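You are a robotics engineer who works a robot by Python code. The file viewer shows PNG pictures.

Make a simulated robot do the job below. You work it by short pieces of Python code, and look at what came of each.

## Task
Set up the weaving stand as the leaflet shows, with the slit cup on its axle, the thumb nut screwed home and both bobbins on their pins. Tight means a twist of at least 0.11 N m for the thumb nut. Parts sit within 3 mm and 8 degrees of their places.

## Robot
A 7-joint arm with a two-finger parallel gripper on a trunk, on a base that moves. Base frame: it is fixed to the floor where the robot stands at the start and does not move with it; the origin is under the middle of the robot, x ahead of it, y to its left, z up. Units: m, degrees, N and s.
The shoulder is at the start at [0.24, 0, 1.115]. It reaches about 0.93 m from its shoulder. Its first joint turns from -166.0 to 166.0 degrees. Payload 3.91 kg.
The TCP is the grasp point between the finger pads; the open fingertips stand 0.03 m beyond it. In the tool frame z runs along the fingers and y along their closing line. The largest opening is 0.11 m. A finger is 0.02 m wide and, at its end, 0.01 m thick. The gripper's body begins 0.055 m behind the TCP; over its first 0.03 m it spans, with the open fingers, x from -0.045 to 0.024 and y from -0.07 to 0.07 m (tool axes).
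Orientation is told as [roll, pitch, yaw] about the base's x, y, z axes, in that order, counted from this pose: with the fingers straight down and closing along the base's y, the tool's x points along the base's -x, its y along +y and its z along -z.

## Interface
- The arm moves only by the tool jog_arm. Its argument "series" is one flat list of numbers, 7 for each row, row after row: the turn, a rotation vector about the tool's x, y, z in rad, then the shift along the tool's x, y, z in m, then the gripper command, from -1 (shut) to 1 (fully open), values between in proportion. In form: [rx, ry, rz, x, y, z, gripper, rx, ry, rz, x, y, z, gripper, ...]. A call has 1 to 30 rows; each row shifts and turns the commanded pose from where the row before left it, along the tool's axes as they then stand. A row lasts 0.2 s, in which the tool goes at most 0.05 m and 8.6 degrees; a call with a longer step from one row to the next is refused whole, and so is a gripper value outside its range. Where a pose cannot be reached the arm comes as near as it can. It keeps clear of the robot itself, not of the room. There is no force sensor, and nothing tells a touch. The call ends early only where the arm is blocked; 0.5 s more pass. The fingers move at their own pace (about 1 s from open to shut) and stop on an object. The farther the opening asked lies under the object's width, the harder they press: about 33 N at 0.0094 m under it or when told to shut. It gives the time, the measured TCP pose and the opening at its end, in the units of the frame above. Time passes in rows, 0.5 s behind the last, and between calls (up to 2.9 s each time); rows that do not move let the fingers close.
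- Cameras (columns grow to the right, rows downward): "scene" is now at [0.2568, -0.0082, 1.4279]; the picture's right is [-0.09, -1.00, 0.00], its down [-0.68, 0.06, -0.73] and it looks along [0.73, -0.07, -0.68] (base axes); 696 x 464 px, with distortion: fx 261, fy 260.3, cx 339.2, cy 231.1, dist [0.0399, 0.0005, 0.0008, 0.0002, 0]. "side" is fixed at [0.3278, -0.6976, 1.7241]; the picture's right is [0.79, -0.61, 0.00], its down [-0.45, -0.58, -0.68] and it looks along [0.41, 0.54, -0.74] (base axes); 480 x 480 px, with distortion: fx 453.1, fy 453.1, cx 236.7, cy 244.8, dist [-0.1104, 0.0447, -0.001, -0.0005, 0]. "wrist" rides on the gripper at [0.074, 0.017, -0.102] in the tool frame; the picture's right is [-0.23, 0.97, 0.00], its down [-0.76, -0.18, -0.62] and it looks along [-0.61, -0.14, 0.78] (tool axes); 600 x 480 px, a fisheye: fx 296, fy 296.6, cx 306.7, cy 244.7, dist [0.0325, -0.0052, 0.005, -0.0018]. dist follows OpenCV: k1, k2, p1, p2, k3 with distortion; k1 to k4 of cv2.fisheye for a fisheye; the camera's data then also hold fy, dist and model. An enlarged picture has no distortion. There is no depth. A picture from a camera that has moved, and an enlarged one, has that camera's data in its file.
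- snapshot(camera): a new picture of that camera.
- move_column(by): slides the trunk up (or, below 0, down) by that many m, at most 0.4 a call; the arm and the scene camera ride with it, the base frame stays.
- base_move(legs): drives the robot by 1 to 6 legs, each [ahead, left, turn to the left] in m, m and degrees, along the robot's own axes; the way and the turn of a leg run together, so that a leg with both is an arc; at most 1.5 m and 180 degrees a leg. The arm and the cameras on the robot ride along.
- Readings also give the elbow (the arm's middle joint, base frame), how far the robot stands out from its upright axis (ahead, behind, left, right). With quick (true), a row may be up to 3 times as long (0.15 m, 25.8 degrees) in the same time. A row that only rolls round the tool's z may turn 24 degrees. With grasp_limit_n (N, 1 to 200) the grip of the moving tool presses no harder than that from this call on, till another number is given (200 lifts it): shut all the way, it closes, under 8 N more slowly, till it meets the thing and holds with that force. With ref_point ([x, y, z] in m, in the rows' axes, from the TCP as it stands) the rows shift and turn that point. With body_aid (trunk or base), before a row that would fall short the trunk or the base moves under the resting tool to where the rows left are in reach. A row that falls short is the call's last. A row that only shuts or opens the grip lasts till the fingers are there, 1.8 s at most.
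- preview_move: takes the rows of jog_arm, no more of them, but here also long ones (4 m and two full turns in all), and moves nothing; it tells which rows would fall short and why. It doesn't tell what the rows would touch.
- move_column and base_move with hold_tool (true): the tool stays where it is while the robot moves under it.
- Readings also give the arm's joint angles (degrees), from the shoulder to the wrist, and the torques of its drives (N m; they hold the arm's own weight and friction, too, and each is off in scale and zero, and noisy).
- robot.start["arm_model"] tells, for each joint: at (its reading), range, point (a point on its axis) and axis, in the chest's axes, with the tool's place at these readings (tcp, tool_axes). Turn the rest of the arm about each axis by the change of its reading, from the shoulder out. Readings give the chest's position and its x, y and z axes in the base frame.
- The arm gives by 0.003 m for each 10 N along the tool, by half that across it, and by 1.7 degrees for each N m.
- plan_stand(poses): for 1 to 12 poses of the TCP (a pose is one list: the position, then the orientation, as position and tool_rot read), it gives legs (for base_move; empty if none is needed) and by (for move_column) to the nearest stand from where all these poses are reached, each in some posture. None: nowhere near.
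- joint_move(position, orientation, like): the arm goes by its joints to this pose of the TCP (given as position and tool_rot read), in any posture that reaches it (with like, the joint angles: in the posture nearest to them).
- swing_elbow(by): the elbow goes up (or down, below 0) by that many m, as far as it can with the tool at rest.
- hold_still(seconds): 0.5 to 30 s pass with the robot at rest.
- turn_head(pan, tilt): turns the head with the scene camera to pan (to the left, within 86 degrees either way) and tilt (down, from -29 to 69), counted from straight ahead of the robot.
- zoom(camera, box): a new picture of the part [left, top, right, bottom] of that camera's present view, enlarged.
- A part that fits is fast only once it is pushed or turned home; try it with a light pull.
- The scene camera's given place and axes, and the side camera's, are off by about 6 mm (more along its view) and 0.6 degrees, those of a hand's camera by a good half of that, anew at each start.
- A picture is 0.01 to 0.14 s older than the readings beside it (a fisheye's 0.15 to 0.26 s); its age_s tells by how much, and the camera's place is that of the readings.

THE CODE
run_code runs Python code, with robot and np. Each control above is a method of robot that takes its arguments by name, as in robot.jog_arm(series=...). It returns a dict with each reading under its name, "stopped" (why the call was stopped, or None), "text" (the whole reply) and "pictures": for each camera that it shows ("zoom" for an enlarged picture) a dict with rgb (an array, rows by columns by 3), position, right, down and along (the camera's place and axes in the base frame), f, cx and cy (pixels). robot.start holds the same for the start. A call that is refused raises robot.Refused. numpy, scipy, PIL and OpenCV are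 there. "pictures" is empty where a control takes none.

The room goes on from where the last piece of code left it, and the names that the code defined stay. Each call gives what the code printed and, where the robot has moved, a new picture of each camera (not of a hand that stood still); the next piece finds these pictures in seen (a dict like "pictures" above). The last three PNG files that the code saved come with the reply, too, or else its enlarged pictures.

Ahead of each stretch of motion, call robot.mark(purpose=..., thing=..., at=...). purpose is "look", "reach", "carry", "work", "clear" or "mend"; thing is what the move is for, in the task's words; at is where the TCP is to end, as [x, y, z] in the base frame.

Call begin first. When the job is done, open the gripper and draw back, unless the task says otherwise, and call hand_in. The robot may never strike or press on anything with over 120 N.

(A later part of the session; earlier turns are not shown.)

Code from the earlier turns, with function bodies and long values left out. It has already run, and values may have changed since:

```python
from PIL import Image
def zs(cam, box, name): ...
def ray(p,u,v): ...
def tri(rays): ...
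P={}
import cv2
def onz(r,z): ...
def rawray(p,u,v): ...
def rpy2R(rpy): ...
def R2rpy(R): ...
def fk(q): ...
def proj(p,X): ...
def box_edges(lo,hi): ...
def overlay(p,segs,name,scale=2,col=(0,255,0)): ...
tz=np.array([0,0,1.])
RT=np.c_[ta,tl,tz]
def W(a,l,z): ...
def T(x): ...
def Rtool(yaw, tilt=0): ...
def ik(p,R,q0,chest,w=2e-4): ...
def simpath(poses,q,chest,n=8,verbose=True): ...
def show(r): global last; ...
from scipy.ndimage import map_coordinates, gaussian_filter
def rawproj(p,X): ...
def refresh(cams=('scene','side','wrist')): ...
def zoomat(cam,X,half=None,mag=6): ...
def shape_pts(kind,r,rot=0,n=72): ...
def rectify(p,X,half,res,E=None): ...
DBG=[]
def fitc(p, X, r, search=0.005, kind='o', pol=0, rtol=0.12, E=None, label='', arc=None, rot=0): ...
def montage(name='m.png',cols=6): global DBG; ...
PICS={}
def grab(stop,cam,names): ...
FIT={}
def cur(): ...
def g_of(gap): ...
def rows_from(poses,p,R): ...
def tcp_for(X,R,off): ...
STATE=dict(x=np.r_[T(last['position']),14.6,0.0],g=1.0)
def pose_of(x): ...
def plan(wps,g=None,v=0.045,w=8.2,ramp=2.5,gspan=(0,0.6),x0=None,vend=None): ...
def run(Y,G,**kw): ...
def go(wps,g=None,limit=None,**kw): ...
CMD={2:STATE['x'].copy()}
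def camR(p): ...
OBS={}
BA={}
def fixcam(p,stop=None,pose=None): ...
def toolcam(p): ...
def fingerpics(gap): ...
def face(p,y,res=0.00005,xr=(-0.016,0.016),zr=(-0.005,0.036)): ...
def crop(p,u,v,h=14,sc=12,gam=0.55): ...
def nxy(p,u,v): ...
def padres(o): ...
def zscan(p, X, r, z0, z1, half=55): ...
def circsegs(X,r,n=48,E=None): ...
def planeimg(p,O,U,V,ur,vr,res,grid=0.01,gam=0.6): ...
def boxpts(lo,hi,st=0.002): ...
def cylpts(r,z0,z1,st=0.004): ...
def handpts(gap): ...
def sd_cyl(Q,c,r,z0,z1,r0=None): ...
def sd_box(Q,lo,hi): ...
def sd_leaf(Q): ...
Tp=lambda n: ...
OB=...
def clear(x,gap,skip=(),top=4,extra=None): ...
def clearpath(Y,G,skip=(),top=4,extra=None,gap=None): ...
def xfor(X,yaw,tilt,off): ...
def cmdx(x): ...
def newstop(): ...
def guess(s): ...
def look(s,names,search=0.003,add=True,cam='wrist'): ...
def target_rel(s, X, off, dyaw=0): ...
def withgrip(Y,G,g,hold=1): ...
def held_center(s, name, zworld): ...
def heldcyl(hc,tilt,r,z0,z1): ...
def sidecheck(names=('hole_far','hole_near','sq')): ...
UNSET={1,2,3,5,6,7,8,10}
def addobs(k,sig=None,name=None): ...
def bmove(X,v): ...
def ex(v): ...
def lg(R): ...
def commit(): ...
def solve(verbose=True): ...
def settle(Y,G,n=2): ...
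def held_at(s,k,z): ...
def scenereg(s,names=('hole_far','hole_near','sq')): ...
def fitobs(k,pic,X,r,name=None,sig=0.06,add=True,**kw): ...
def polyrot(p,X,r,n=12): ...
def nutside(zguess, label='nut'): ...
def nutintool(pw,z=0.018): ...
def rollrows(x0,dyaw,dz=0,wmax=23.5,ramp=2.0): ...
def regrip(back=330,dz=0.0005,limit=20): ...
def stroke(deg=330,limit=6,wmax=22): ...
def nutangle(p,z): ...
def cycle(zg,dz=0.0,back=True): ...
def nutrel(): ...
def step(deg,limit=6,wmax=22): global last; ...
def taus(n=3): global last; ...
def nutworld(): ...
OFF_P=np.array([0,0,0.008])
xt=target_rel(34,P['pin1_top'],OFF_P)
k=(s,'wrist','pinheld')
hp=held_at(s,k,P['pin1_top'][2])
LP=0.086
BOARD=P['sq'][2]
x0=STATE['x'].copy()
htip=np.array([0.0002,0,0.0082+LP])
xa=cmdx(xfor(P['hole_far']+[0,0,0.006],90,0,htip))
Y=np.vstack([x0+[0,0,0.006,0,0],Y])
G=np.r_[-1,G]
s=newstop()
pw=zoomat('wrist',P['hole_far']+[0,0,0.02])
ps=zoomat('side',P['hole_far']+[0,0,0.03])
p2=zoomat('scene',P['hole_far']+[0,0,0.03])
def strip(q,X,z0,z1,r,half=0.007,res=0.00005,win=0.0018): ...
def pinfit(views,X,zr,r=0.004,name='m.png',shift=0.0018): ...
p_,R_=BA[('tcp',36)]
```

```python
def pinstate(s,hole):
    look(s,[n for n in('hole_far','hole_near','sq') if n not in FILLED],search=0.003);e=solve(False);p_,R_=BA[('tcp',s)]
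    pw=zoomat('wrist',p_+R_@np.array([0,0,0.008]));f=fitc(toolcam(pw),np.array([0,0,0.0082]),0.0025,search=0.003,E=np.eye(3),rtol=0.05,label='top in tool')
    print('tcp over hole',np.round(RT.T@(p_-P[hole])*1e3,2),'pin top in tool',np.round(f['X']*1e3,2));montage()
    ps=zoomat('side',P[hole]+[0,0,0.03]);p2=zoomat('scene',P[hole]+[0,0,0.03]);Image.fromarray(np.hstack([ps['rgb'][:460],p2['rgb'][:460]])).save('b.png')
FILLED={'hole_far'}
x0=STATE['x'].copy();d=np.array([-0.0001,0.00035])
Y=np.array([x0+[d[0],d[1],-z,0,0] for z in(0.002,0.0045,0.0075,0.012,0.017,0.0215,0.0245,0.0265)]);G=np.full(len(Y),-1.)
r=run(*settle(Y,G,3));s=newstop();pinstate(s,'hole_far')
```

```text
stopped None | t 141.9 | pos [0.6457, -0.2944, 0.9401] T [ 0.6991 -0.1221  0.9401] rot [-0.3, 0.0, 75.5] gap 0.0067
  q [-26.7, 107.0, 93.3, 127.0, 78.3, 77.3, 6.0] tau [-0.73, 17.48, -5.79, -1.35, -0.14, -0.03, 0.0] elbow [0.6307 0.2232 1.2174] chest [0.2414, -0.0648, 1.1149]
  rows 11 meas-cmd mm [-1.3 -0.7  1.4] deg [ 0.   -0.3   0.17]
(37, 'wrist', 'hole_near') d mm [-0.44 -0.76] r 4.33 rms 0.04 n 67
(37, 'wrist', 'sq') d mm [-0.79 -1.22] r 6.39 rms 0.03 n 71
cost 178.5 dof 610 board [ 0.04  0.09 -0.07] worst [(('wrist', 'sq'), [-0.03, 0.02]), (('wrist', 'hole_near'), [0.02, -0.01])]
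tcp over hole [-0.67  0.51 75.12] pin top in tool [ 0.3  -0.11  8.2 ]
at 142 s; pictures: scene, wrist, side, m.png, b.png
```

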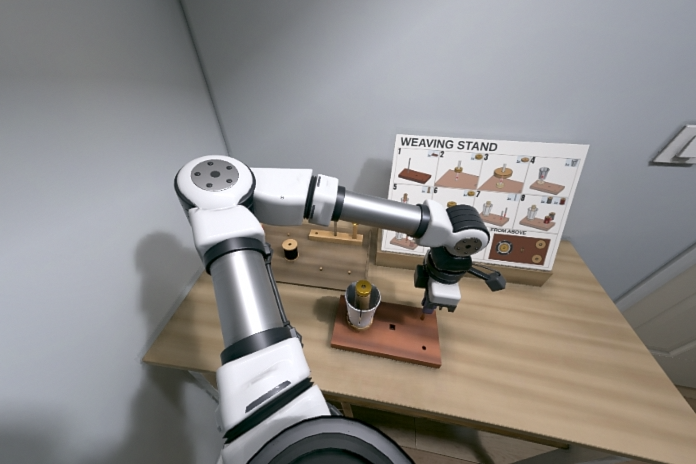

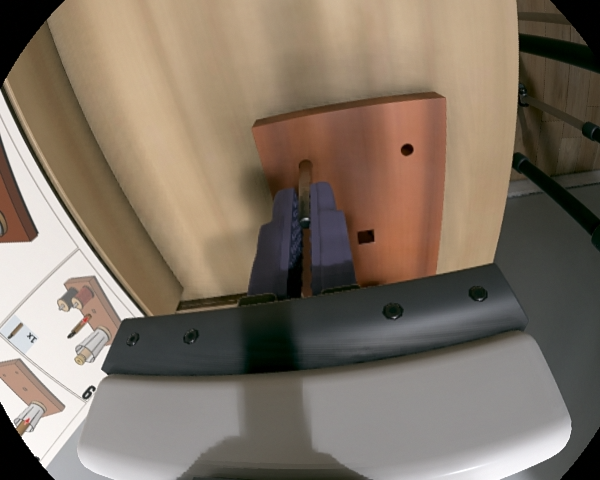

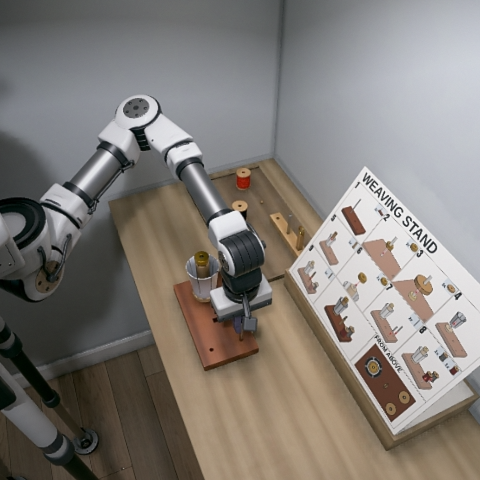

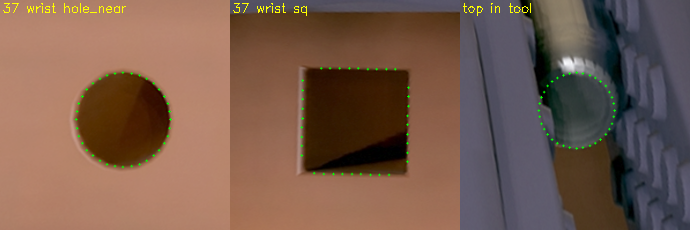

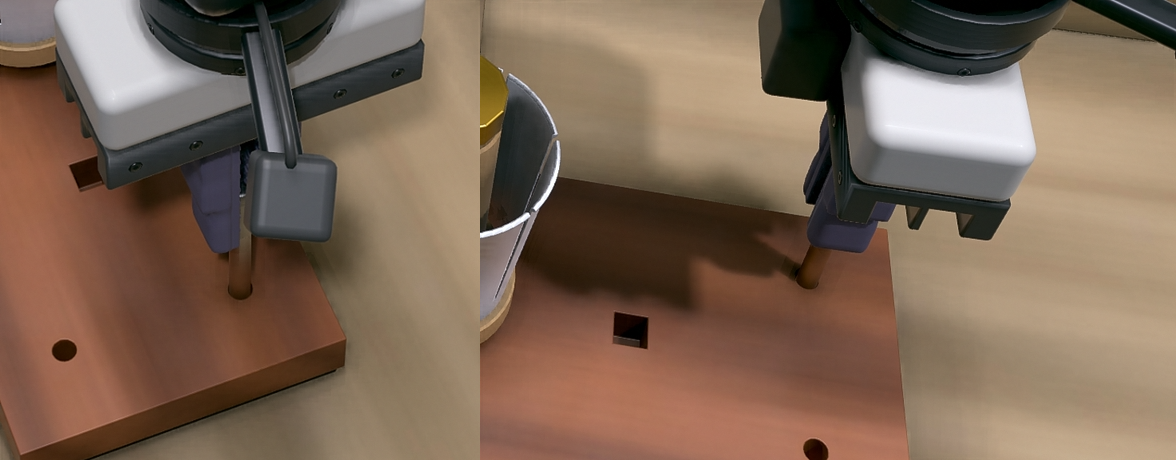

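```python
x0=STATE['x'].copy()
robot.mark(purpose='work',thing='bobbin pin',at=list(W(*x0[:3])-[0,0,0.002]))
Y=np.array([x0+[0.0002,-0.0002,-z,0,0] for z in(0.002,0.004)]);G=np.full(len(Y),-1.)
r=run(*settle(Y,G,3));s=newstop();UNSET.add(s);pinstate(s,'hole_far')
```

```text
stopped None | t 143.0 | pos [0.6456, -0.2946, 0.94] T [ 0.699  -0.1224  0.94  ] rot [-0.4, -0.1, 75.4] gap 0.0067
  q [-26.5, 107.0, 93.4, 126.9, 78.5, 77.3, 6.0] tau [-0.53, 15.5, -3.14, -0.63, -0.14, -0.31, -0.05] elbow [0.6249 0.2247 1.2161] chest [0.2409, -0.0646, 1.115]
  rows 5 meas-cmd mm [-1.6 -0.7  5.3] deg [ 0.1  -0.4   0.07]
(38, 'wrist', 'hole_near') d mm [ 0.15 -1.13] r 4.30 rms 0.03 n 64
(38, 'wrist', 'sq') d mm [-0.31 -2.05] r 6.35 rms 0.04 n 72
cost 182.7 dof 626 board [ 0.03  0.09 -0.07] worst [(('wrist', 'sq'), [-0.01, 0.01]), (('wrist', 'hole_near'), [0.0, -0.01])]
tcp over hole [-0.83  0.27 74.94] pin top in tool [ 0.29 -0.09  8.2 ]
at 143 s; pictures: scene, wrist, side, m.png, b.png
```

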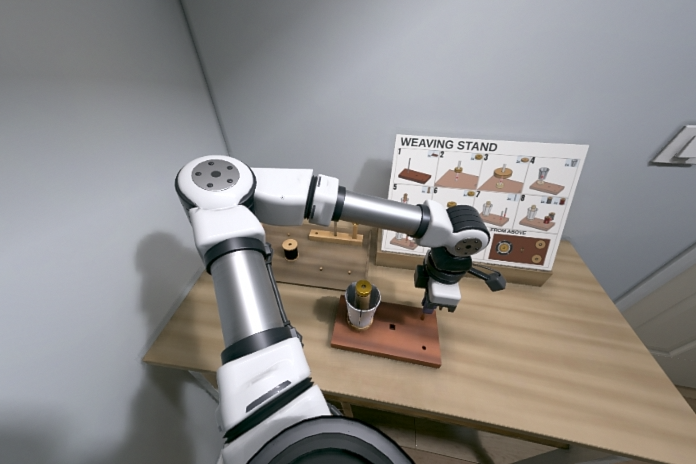

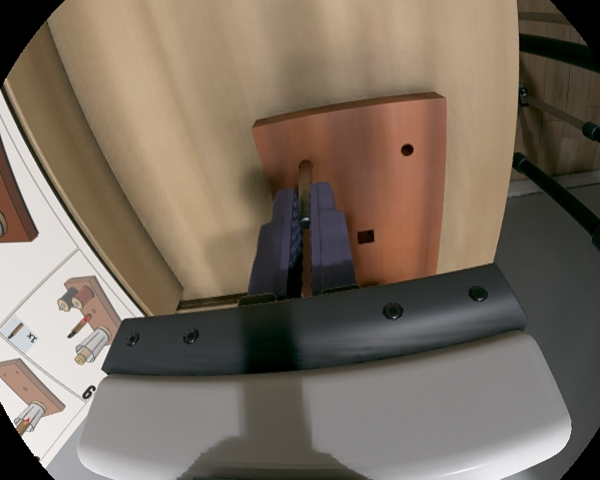

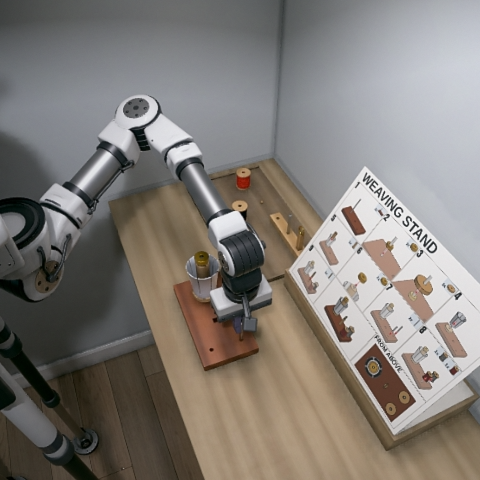

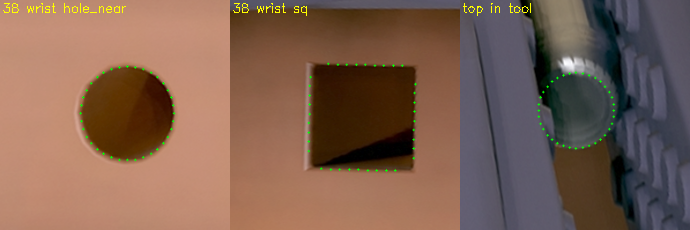

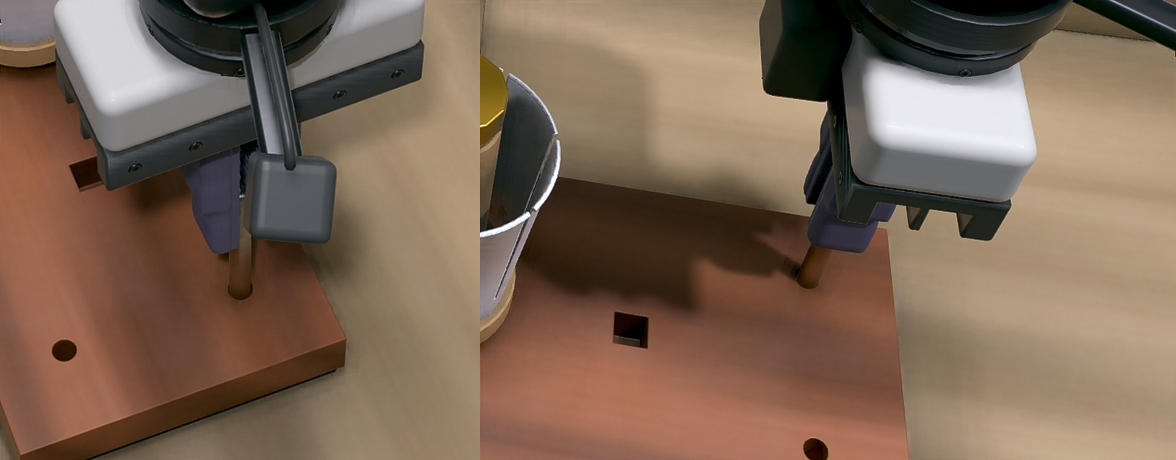

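```python
OB['pinF']=lambda Q:sd_cyl(Q,Tp('hole_far'),0.004,BOARD,BOARD+0.067)
x0=STATE['x'].copy()+[0,0,0.005,0,0]
xp=cmdx(xfor(P['pin2_top'],90,0,OFF_P));print(clear(xfor(P['pin2_top'],90,0,OFF_P),0.024))
robot.mark(purpose='clear',thing='bobbin pin',at=list(W(*(x0[:3]+[0.0,0.0,0.04]))))
r=run(np.array([x0,x0]),[-1,g_of(0.024)])
Y,G=plan([x0+[0,0,0.026,0,0],x0+[0.03,0.025,0.05,0,0],xp+[-0.05,-0.04,0.056,0,0],xp+[0,0,0.034,0,0]],vend=(0.01,0.014))
print(len(Y),clearpath(Y,G,top=6))
robot.mark(purpose='reach',thing='bobbin pin',at=list(W(*xp[:3])))
r=run(*settle(Y,G,3));s=newstop()
look(s,['pin2_top','black_top'],search=0.002);addobs((s,'wrist','pin2_top'),0.15);look(s,['hole_near','sq'],cam='side');scenereg(s,('hole_near','sq'));e=solve(False)
P['pinF_top']=P['hole_far']+[0,0,0.067]
ps=zoomat('side',P['hole_far']+[0,0,0.03]);p2=zoomat('scene',P['hole_far']+[0,0,0.03]);Image.fromarray(np.hstack([ps['rgb'][:460],p2['rgb'][:460]])).save('b.png')
fitobs((s,'side','pinF_top'),ps,P['pinF_top'],0.0027,sig=0.3,rtol=0.1,search=0.003);fitobs((s,'scene','pinF_top'),p2,P['pinF_top'],0.0027,sig=0.3,rtol=0.1,search=0.003);e=solve(False)
print('pin top - hole',np.round(RT.T@(P['pinF_top']-P['hole_far'])*1e3,2));montage(cols=8)
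pg=zoomat('wrist',W(0.943,0.061,0.92));PICS[(s,'wrist','guide')]=pg;Image.fromarray(pg['rgb']).save('a.png')
```

```text
[(5.6, 'fingers', 'pin2'), (31.6, 'cam', 'leaflet'), (36.9, 'fingers', 'guide'), (45.3, 'fingers', 'holder')]
stopped None | t 143.7 | pos [0.6475, -0.2956, 0.9394] T [ 0.7011 -0.1228  0.9394] rot [0.0, 0.0, 75.2] gap 0.0237
  q [-26.5, 106.9, 93.4, 126.7, 78.1, 77.3, 6.2] tau [-0.97, 17.07, -7.04, -1.63, -0.02, -0.07, 0.03] elbow [0.6303 0.2225 1.2181] chest [0.2415, -0.0649, 1.1146]
  rows 2 meas-cmd mm [ 0.5 -1.2 -0.3] deg [ 0.    0.   -0.13]
12 [(7.4, 'fingers', 'pinF'), (14.1, 'fingers', 'pin2'), (23.6, 'fingers', 'guide'), (43.8, 'cam', 'leaflet'), (52.6, 'body', 'leaflet'), (57.7, 'fingers', 'board')]
stopped None | t 146.8 | pos [0.9405, -0.119, 0.9766] T [0.9401 0.1219 0.9766] rot [0.0, 0.0, 75.2] gap 0.0237
  q [-33.5, 101.3, 94.1, 77.3, 78.0, 88.7, 61.4] tau [-0.59, 28.04, -6.84, -1.2, -0.04, 0.0, -0.04] elbow [0.6085 0.2649 1.1814] chest [0.2416, -0.0649, 1.1148]
  rows 15 meas-cmd mm [ 0.3 -0.4  1.4] deg [ 0.    0.   -0.11]
(39, 'wrist', 'pin2_top') d mm [0.73 1.5 ] r 2.62 rms 0.04 n 62
(39, 'wrist', 'black_top') d mm [ 1.86 -1.54] r 20.50 rms 0.06 n 39
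(39, 'side', 'hole_near') d mm [-0.04  0.01] r 4.40 rms 0.02 n 72
(39, 'side', 'sq') d mm [ 0.09 -0.09] r 6.49 rms 0.03 n 72
(39, 'scene', 'hole_near') [-0.09  0.1 ] r 4.39 n 72
(39, 'scene', 'sq') [-0.07  0.07] r 6.45 n 72
cost 207.0 dof 650 board [ 0.05  0.07 -0.09] worst [(('wrist', 'pin2_top'), [-0.47, -1.68]), (('wrist', 'black_top'), [0.2, 0.42]), (('side', 'sq'), [-0.09, -0.03]), (('side', 'hole_near'), [0.05, 0.0])]
(39, 'side', 'pinF_top') d mm [-0.48 -0.58] r 2.53 rms 0.08 n 69
(39, 'scene', 'pinF_top') d mm [-0.29 -0.27] r 2.93 rms 0.05 n 68
cost 207.3 dof 654 board [ 0.05  0.07 -0.09] worst [(('wrist', 'pin2_top'), [-0.47, -1.68]), (('wrist', 'black_top'), [0.2, 0.42]), (('side', 'pinF_top'), [0.09, -0.11]), (('scene', 'pinF_top'), [0.03, 0.11])]
pin top - hole [-0.29 -0.36 66.78]
at 147 s; pictures: scene, wrist, side, b.png, m.png, a.png
```

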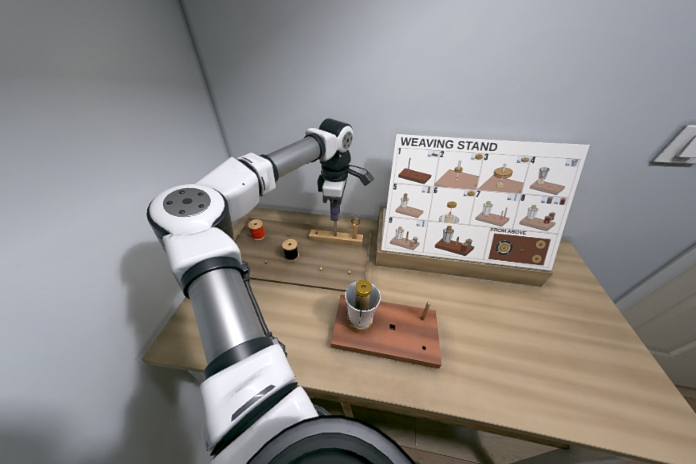

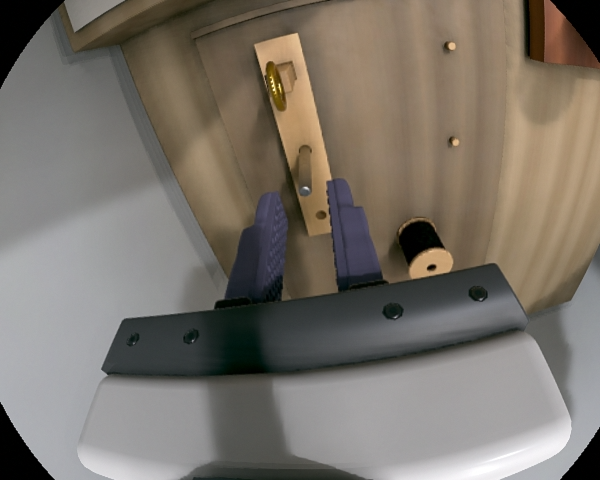

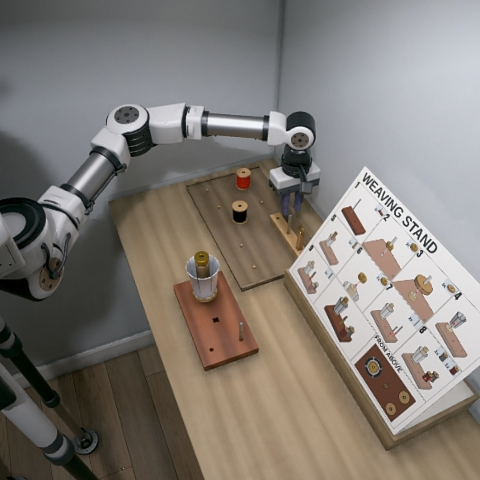

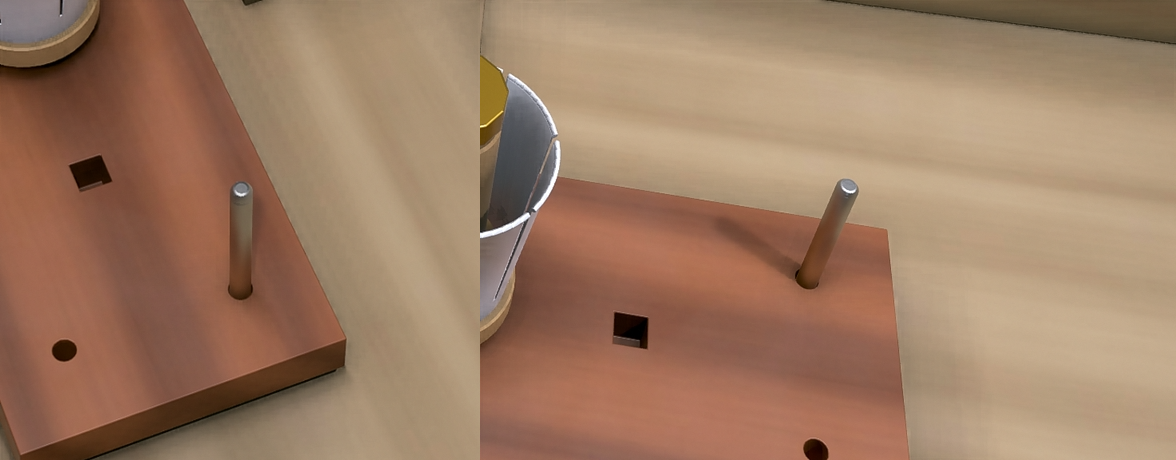

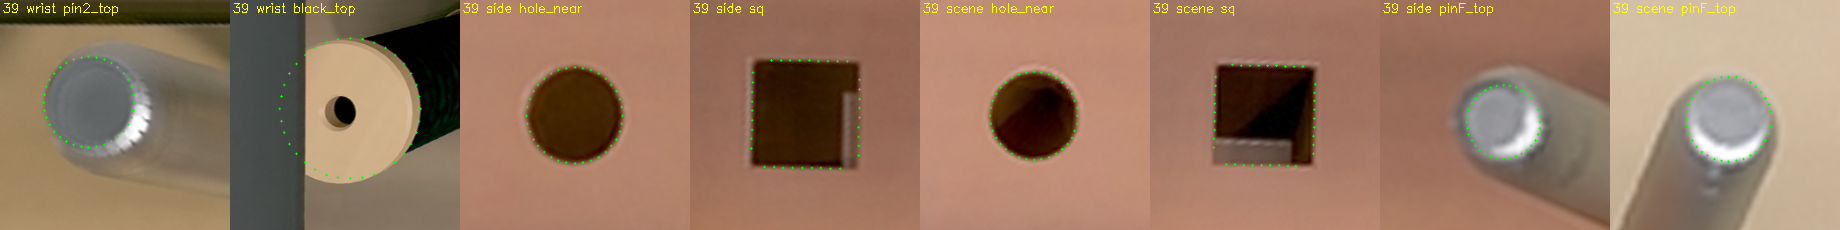

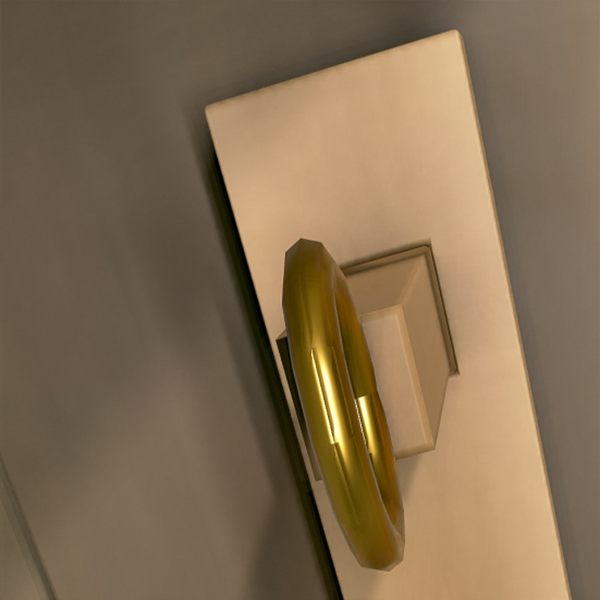

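```python
OBS.pop((39,'wrist','black_top'));e=solve(False)
xt=target_rel(39,P['pin2_top'],OFF_P);print(np.round(xt-CMD[39],4))
Y,G=plan([xt],v=0.014);Y,G=withgrip(Y,G,-1.0,hold=2)
r=run(Y,G,grasp_limit_n=20);s=newstop()
pw=zoomat('wrist',P['pin2_top']-[0,0,0.02]);f=fitc(toolcam(pw),np.array([0,0,0.008]),0.0025,search=0.002,E=np.eye(3),rtol=0.05);print(np.round(f['X']*1e3,2));DBG.clear()
Image.fromarray(pw['rgb']).save('a.png')
PICS[(s,'wrist','guide')]=zoomat('wrist',W(0.943,0.061,0.91));Image.fromarray(PICS[(s,'wrist','guide')]['rgb']).save('b.png')
```

```text
cost 199.0 dof 652 board [ 0.05  0.07 -0.09] worst [(('side', 'pinF_top'), [0.08, -0.11]), (('wrist', 'pin2_top'), [-0.0, -0.13]), (('scene', 'pinF_top'), [0.03, 0.11]), (('side', 'sq'), [-0.08, -0.03])]
[ 0.0007  0.0005 -0.0328  0.      0.    ]
stopped None | t 149.6 | pos [0.9399, -0.1187, 0.9421] T [0.9395 0.1221 0.9421] rot [0.0, 0.0, 75.2] gap 0.0065
  q [-33.5, 98.9, 96.0, 77.8, 80.0, 86.2, 61.0] tau [-0.99, 27.79, -6.85, -1.07, -0.12, -0.05, -0.02] elbow [0.6121 0.2666 1.1674] chest [0.2416, -0.0649, 1.1148]
  rows 8 meas-cmd mm [-1.1 -0.8 -0.3] deg [ 0.    0.   -0.11]
[ 0.4  -0.11  8.  ]
at 150 s; pictures: scene, wrist, side, a.png, b.png
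```

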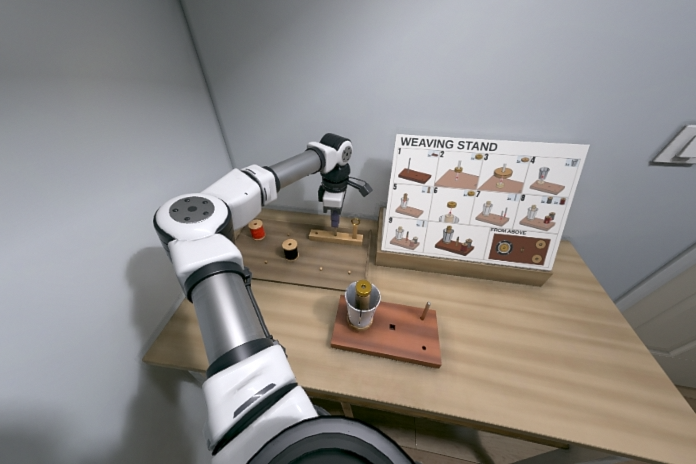

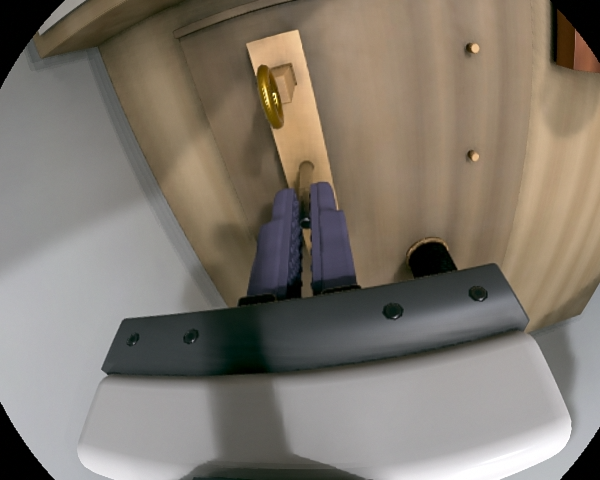

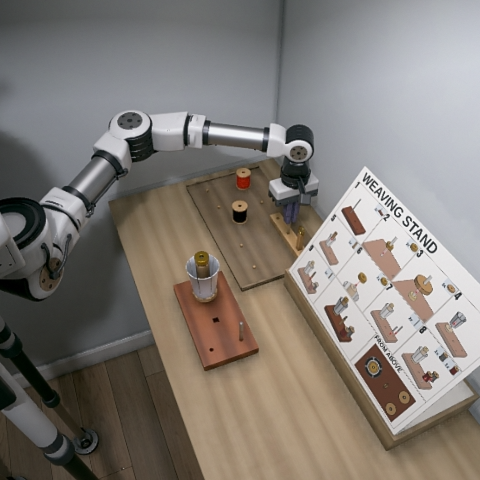

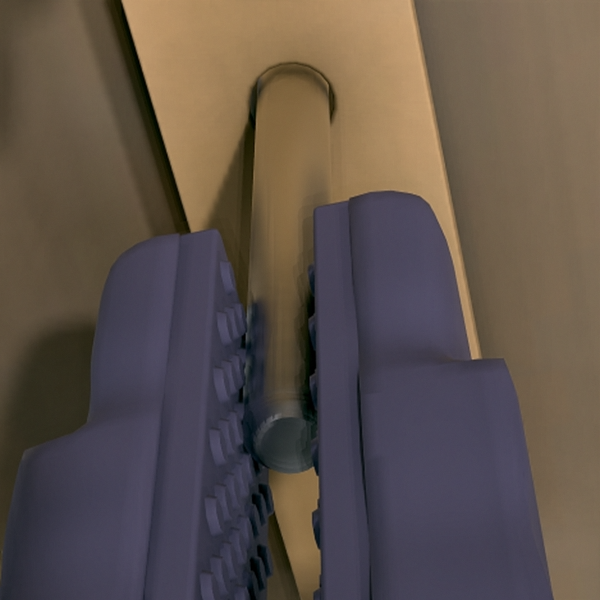

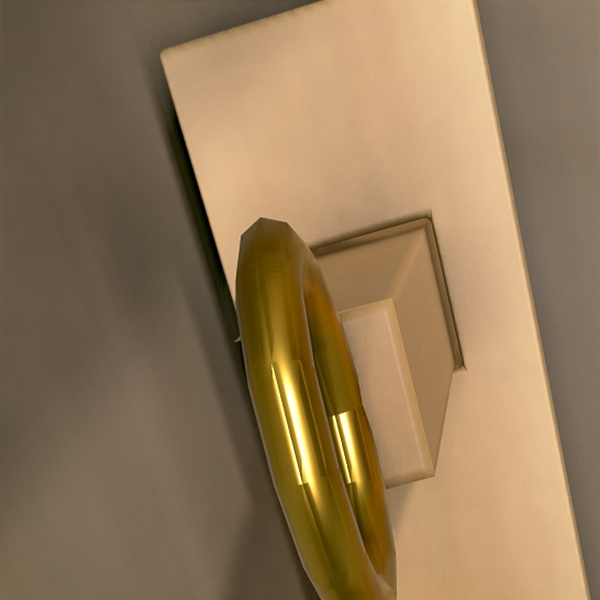

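```python
del OB['pin2'];x0=STATE['x'].copy();htip=np.array([0.0003,0,0.008+LP])
xa=cmdx(xfor(P['hole_near']+[0,0,0.006],90,0,htip))
Y,G=plan([x0+[0,0,0.03,0,0],x0+[-0.016,-0.002,0.062,0,0],[0.77,0.0,1.035,90,0],[0.685,-0.075,1.03,90,0],xa+[0.008,0.007,0.03,0,0],xa],vend=(0.01,0.012))
Y=np.vstack([x0+[0,0,0.006,0,0],Y]);G=np.r_[-1,G]
print(len(Y),np.round(Y[:4,:3]-x0[:3],4),clearpath(Y[3:],G[3:],extra=heldcyl(htip,0,0.004,0,0.06),gap=0.007,top=6))
robot.mark(purpose='carry',thing='bobbin pin',at=list(W(*xa[:3])-[0,0,0.025]))
r=run(*settle(Y,G,3));s=newstop()
look(s,['sq'],search=0.003)
pw=zoomat('wrist',P['hole_near']+[0,0,0.02]);ps=zoomat('side',P['hole_near']+[0,0,0.03]);p2=zoomat('scene',P['hole_near']+[0,0,0.03])
k=(s,'wrist','hole_near');PICS[k]=pw;FIT[k]=f=fitc(fixcam(pw,pose=guess(s)),P['hole_near'],0.0044,search=0.002,pol=1,rtol=0.01,arc=(258,75),label='hn');addobs(k,0.1);print(np.round(RT.T@(f['X']-P['hole_near'])*1e3,2),f['r'],f['n'])
scenereg(s,('sq','red_top'));e=solve(False);montage('a.png')
sol=pinfit([fixcam(pw,s),fixcam(ps),fixcam(p2,s)],P['hole_near'],[(0.014,0.05),(0.012,0.045),(0.012,0.035)])
p_,R_=BA[('tcp',s)];print('by grip',np.round(RT.T@(p_+R_@htip-P['hole_near'])*1e3,2))
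```

```text
16 [[ 0.      0.      0.006 ]
 [ 0.      0.      0.0136]
 [-0.0032 -0.0003  0.0436]
 [-0.0327 -0.0081  0.0701]] [(5.0, 'held', 'board'), (22.1, 'held', 'tray'), (41.5, 'held', 'cup'), (41.7, 'held', 'pinF'), (43.1, 'fingers', 'cup'), (45.0, 'held', 'guide')]
stopped None | t 153.5 | pos [0.5825, -0.2773, 0.9648] T [ 0.6336 -0.1215  0.9648] rot [0.0, 0.0, 75.2] gap 0.0065
  q [-29.3, 106.0, 85.3, 137.4, 75.5, 81.4, -3.1] tau [-0.69, 16.03, -6.01, -1.63, -0.11, 0.01, 0.1] elbow [0.6183 0.235  1.2164] chest [0.2402, -0.0642, 1.113]
  rows 19 meas-cmd mm [ 1.  -1.4 -0.1] deg [ 0.    0.   -0.12]
(41, 'wrist', 'sq') d mm [-1.66  1.2 ] r 6.83 rms 0.07 n 46
[ 0.56 -1.29  0.  ] 0.0042871201279719405 28
(41, 'scene', 'sq') [ 0.11 -0.02] r 6.39 n 72
(41, 'scene', 'red_top') [-4.01  3.78] r 21.49 n 46
cost 259.3 dof 672 board [ 0.05  0.04 -0.1 ] worst [(('wrist', 'sq'), [-1.59, -0.79]), (('wrist', 'hole_near'), [1.47, 0.92]), (('scene', 'red_top'), [0.22, -0.1]), (('scene', 'sq'), [-0.05, 0.03])]
n [ 0.98 -0.21] offset low 0.90 high 0.95 w 4.00
n [ 0.96 -0.28] offset low -0.70 high -0.65 w 4.00
n [-0.48 -0.88] offset low -0.65 high -0.65 w 4.00
axis at hole mm [0.11 0.67] lean deg [0.35 0.  ] res [-0.85 -0.69  0.68  0.83 -0.03 -0.1 ]
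by grip [ 0.89 -0.6   4.97]
at 154 s; pictures: scene, wrist, side, a.png, m.png
```

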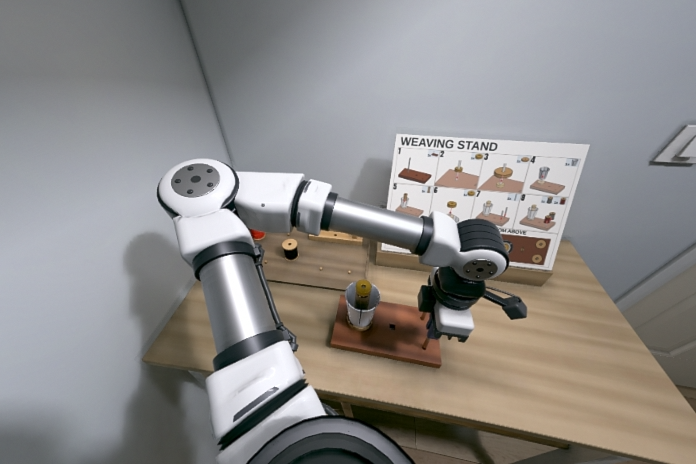

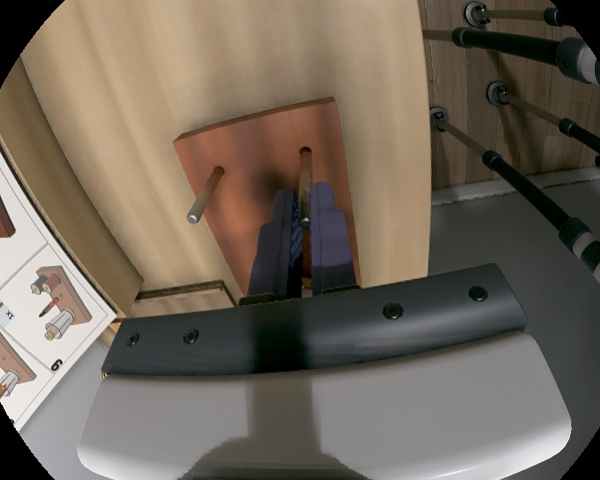

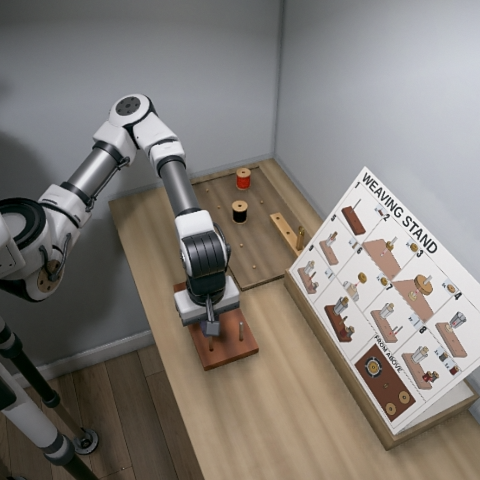

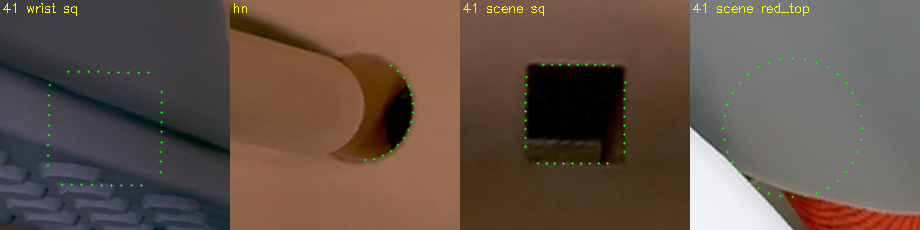

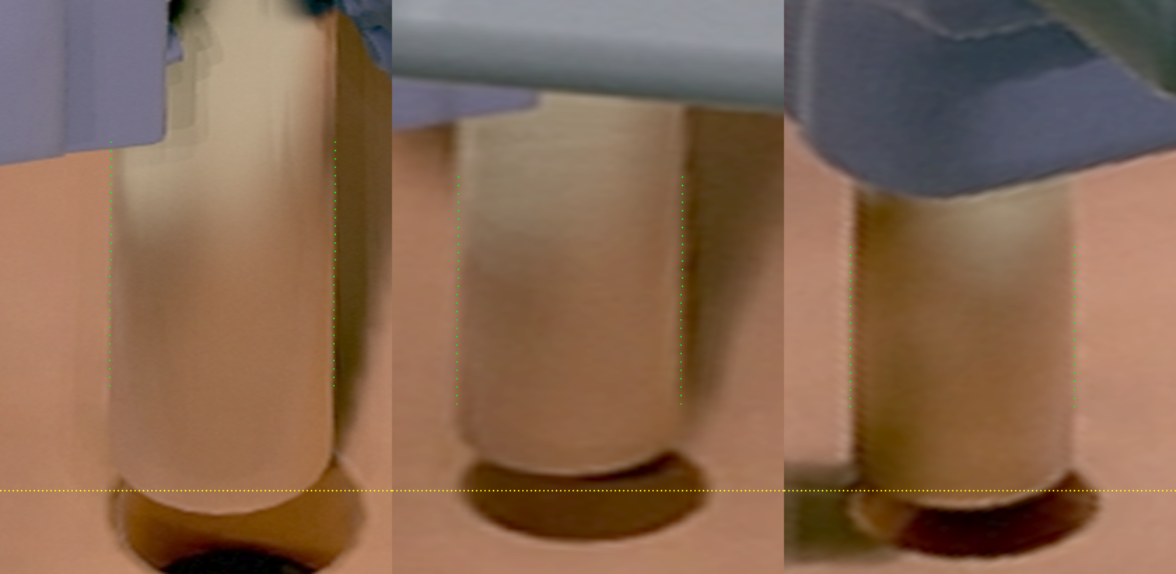

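```python
OBS.pop((41,'wrist','sq'));OBS.pop((41,'scene','red_top'));e=solve(False)
sol=pinfit([fixcam(pw,s),fixcam(ps),fixcam(p2,s)],P['hole_near'],[(0.014,0.05),(0.012,0.045),(0.012,0.035)])
assert np.linalg.norm(sol[:2]-[-0.0004,0.0007])<0.0005
x0=STATE['x'].copy();d=-sol[:2]*1.15
Y=np.array([x0+[d[0],d[1],-z,0,0] for z in(0.002,0.0045,0.0075,0.012,0.017,0.0215,0.025,0.027,0.0285)]);G=np.full(len(Y),-1.)
r=run(*settle(Y,G,2));s=newstop();UNSET.add(s)
pw=zoomat('wrist',P['hole_near']+[0,0,0.05]);f=fitc(toolcam(pw),np.array([0,0,0.008]),0.0025,search=0.002,E=np.eye(3),rtol=0.05);print(np.round(f['X']*1e3,2));DBG.clear()
print('tcp over board',(last['position'][2]-P['hole_near'][2])*1e3)
ps=zoomat('side',P['hole_near']+[0,0,0.03]);p2=zoomat('scene',P['hole_near']+[0,0,0.03]);Image.fromarray(np.hstack([ps['rgb'][:460],p2['rgb'][:460]])).save('b.png')
```

```text
cost 213.1 dof 668 board [ 0.05  0.07 -0.09] worst [(('wrist', 'hole_near'), [-0.0, 0.01]), (('scene', 'sq'), [-0.0, 0.0])]
n [ 0.97 -0.23] offset low -0.60 high -0.55 w 4.00
n [ 0.96 -0.28] offset low -0.70 high -0.65 w 4.00
n [-0.48 -0.88] offset low -0.40 high -0.40 w 4.00
axis at hole mm [-0.51  0.73] lean deg [ 0.09 -0.04] res [-0.03 -0.03  0.03  0.03 -0.   -0.  ]
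stopped None | t 155.8 | pos [0.5811, -0.2782, 0.9427] T [ 0.6325 -0.1227  0.9427] rot [-0.1, -0.1, 75.2] gap 0.0065
  q [-28.2, 104.7, 89.5, 137.9, 79.6, 79.5, -4.2] tau [-0.61, 14.52, -3.06, -0.54, -0.18, -0.24, 0.03] elbow [0.6262 0.2348 1.2054] chest [0.2402, -0.0642, 1.114]
  rows 11 meas-cmd mm [-0.7 -1.8  6.3] deg [ 0.1  -0.1  -0.12]
[ 0.1  -0.11  8.  ]
tcp over board 76.70270485647335
at 156 s; pictures: scene, wrist, side, m.png, b.png
```

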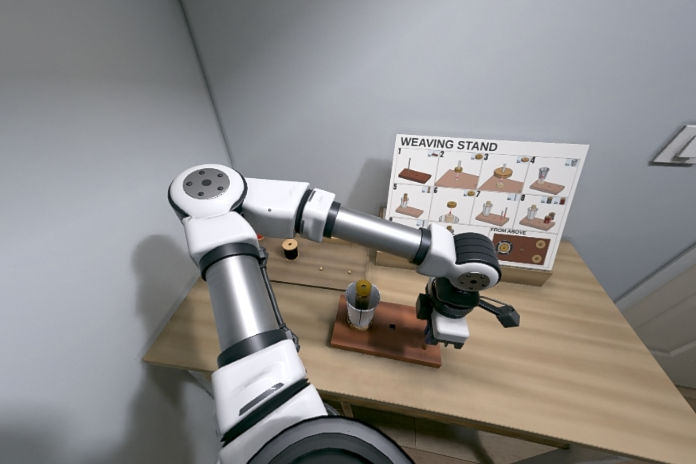

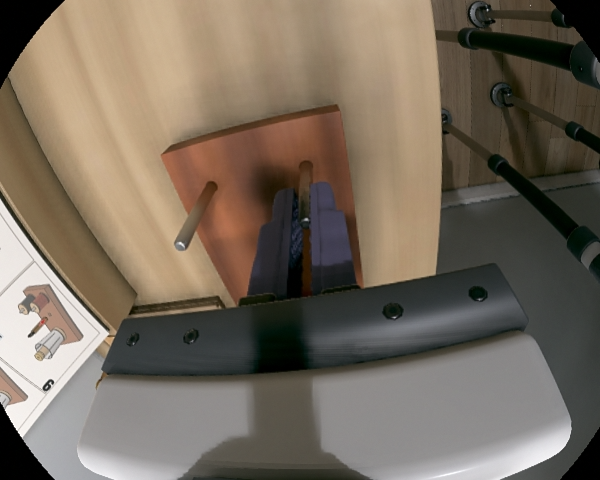

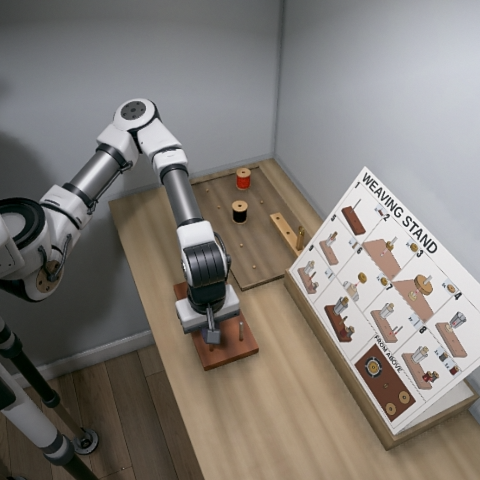

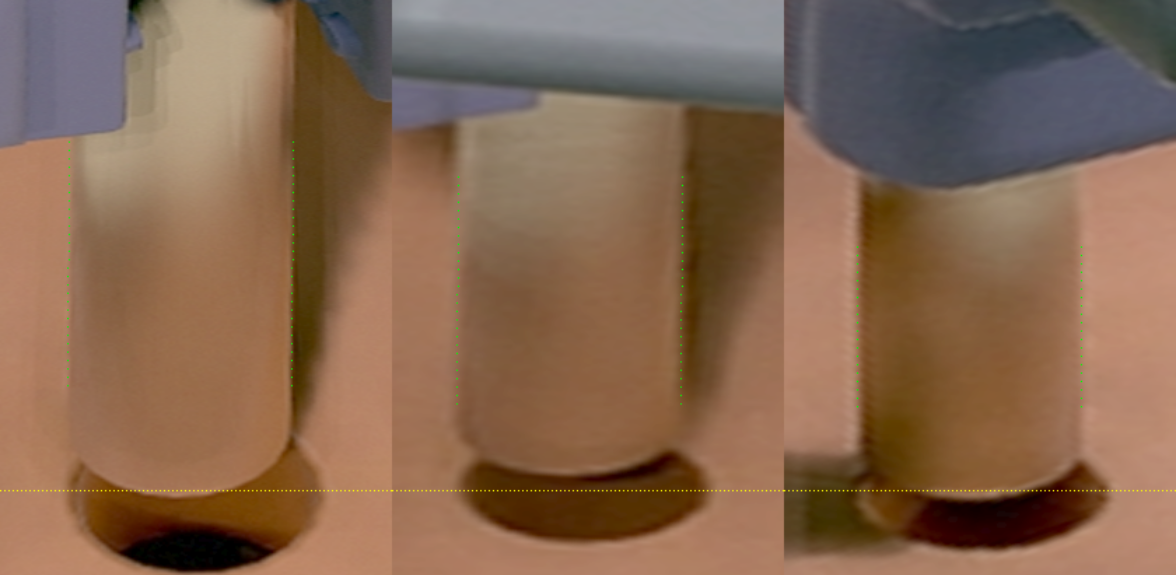

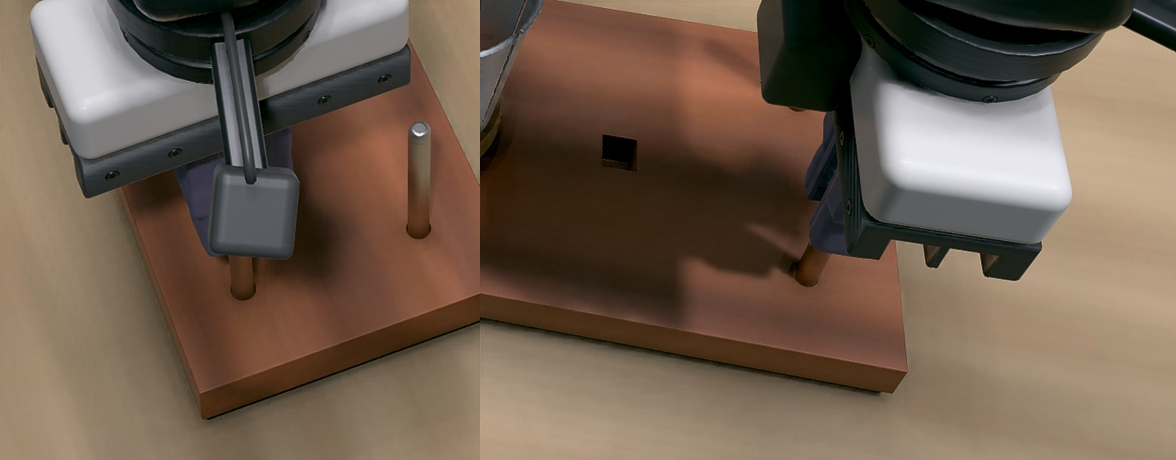

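```python
FILLED={'hole_far','hole_near'}
OB['pinN']=lambda Q:sd_cyl(Q,Tp('hole_near'),0.004,BOARD,BOARD+0.067)
x0=STATE['x'].copy()+[0,0,0.0045,0,0];OFF_B=np.array([0,0,0.010])
xb=cmdx(xfor(P['black_top'],90,0,OFF_B));print(clear(xfor(P['black_top'],90,0,OFF_B),0.058))
robot.mark(purpose='clear',thing='bobbin pin',at=list(W(*(x0[:3]+[0.0,0.0,0.04]))))
r=run(np.array([x0,x0]),[-1,g_of(0.024)])
Y,G=plan([x0+[0,0,0.027,0,0],x0+[0.035,0.018,0.06,0,0],[0.775,0.0,1.01,90,0],xb+[-0.012,-0.045,0.062,0,0],xb+[0,0,0.032,0,0]],g_of(0.058),gspan=(0.45,0.85),vend=(0.01,0.014))
print(len(Y),clearpath(Y,G,top=6))
robot.mark(purpose='reach',thing='black bobbin',at=list(W(*xb[:3])))
r=run(*settle(Y,G,3));s=newstop()
look(s,['black_top'],search=0.002);look(s,['sq'],cam='side');scenereg(s,('sq',));e=solve(False)
P['pinN_top']=P['hole_near']+[0,0,0.067]
ps=zoomat('side',P['hole_near']+[0.01,0,0.03]);p2=zoomat('scene',P['hole_near']+[0.02,0,0.03]);Image.fromarray(np.hstack([ps['rgb'][:460],p2['rgb'][:460]])).save('b.png')
for n in('pinN_top','pinF_top'):
    fitobs((s,'side',n),zoomat('side',P[n]),P[n],0.0027,sig=0.3,rtol=0.1,search=0.003);fitobs((s,'scene',n),zoomat('scene',P[n]),P[n],0.0027,sig=0.3,rtol=0.1,search=0.003)
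e=solve(False)
print('pin top - hole',np.round(RT.T@(P['pinN_top']-P['hole_near'])*1e3,2),np.round(RT.T@(P['pinF_top']-P['hole_far'])*1e3,2));montage(cols=8)
```

```text
[(8.0, 'fingers', 'black'), (31.7, 'fingers', 'tray'), (43.9, 'fingers', 'holder'), (56.5, 'fingers', 'studs')]
stopped None | t 156.7 | pos [0.5811, -0.2782, 0.9427] T [ 0.6325 -0.1227  0.9427] rot [-0.1, -0.1, 75.2] gap 0.0237
  q [-28.3, 104.8, 89.4, 138.0, 79.5, 79.5, -4.3] tau [-0.69, 15.76, -5.79, -1.52, -0.04, 0.01, 0.08] elbow [0.6262 0.2348 1.2054] chest [0.2403, -0.0644, 1.1142]
  rows 2 meas-cmd mm [-0.7 -1.8  1.8] deg [ 0.1  -0.1  -0.12]
15 [(7.9, 'fingers', 'pinN'), (14.1, 'fingers', 'black'), (36.8, 'fingers', 'cup'), (39.9, 'fingers', 'pinF'), (54.1, 'fingers', 'nut2'), (57.6, 'fingers', 'sleeve2')]
stopped None | t 160.4 | pos [0.8828, 0.0142, 0.9433] T [0.8507 0.2363 0.9433] rot [-0.1, -0.1, 75.2] gap 0.0583
  q [-54.6, 96.0, 90.9, 92.4, 84.1, 88.8, 67.0] tau [-0.85, 25.47, -7.49, -0.8, -0.02, 0.03, 0.0] elbow [0.5078 0.3444 1.1474] chest [0.2403, -0.0644, 1.1143]
  rows 18 meas-cmd mm [-0.3 -1.3  1.7] deg [ 0.1  -0.1  -0.13]
(43, 'wrist', 'black_top') d mm [-0.49 -0.53] r 21.04 rms 0.05 n 63
(43, 'side', 'sq') d mm [ 0.06 -0.05] r 6.48 rms 0.03 n 72
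(43, 'scene', 'sq') [-0.07  0.08] r 6.46 n 72
cost 220.8 dof 686 board [ 0.06  0.06 -0.1 ] worst [(('side', 'sq'), [-0.06, -0.02]), (('wrist', 'black_top'), [-0.02, 0.05]), (('scene', 'sq'), [0.0, -0.0])]
(43, 'side', 'pinN_top') d mm [-0.4  -0.53] r 2.48 rms 0.12 n 72
(43, 'scene', 'pinN_top') d mm [-0.65 -0.17] r 2.57 rms 0.08 n 69
(43, 'side', 'pinF_top') d mm [-0.05 -0.22] r 2.54 rms 0.08 n 67
(43, 'scene', 'pinF_top') d mm [0.17 0.04] r 2.94 rms 0.05 n 69
cost 221.1 dof 694 board [ 0.06  0.06 -0.1 ] worst [(('side', 'pinF_top'), [0.02, -0.15]), (('scene', 'pinF_top'), [0.04, 0.11]), (('side', 'sq'), [-0.06, -0.02]), (('side', 'pinN_top'), [-0.04, 0.04])]
pin top - hole [-0.38 -0.29 66.54] [-0.23 -0.37 66.71]
at 160 s; pictures: scene, wrist, side, b.png, m.png
```

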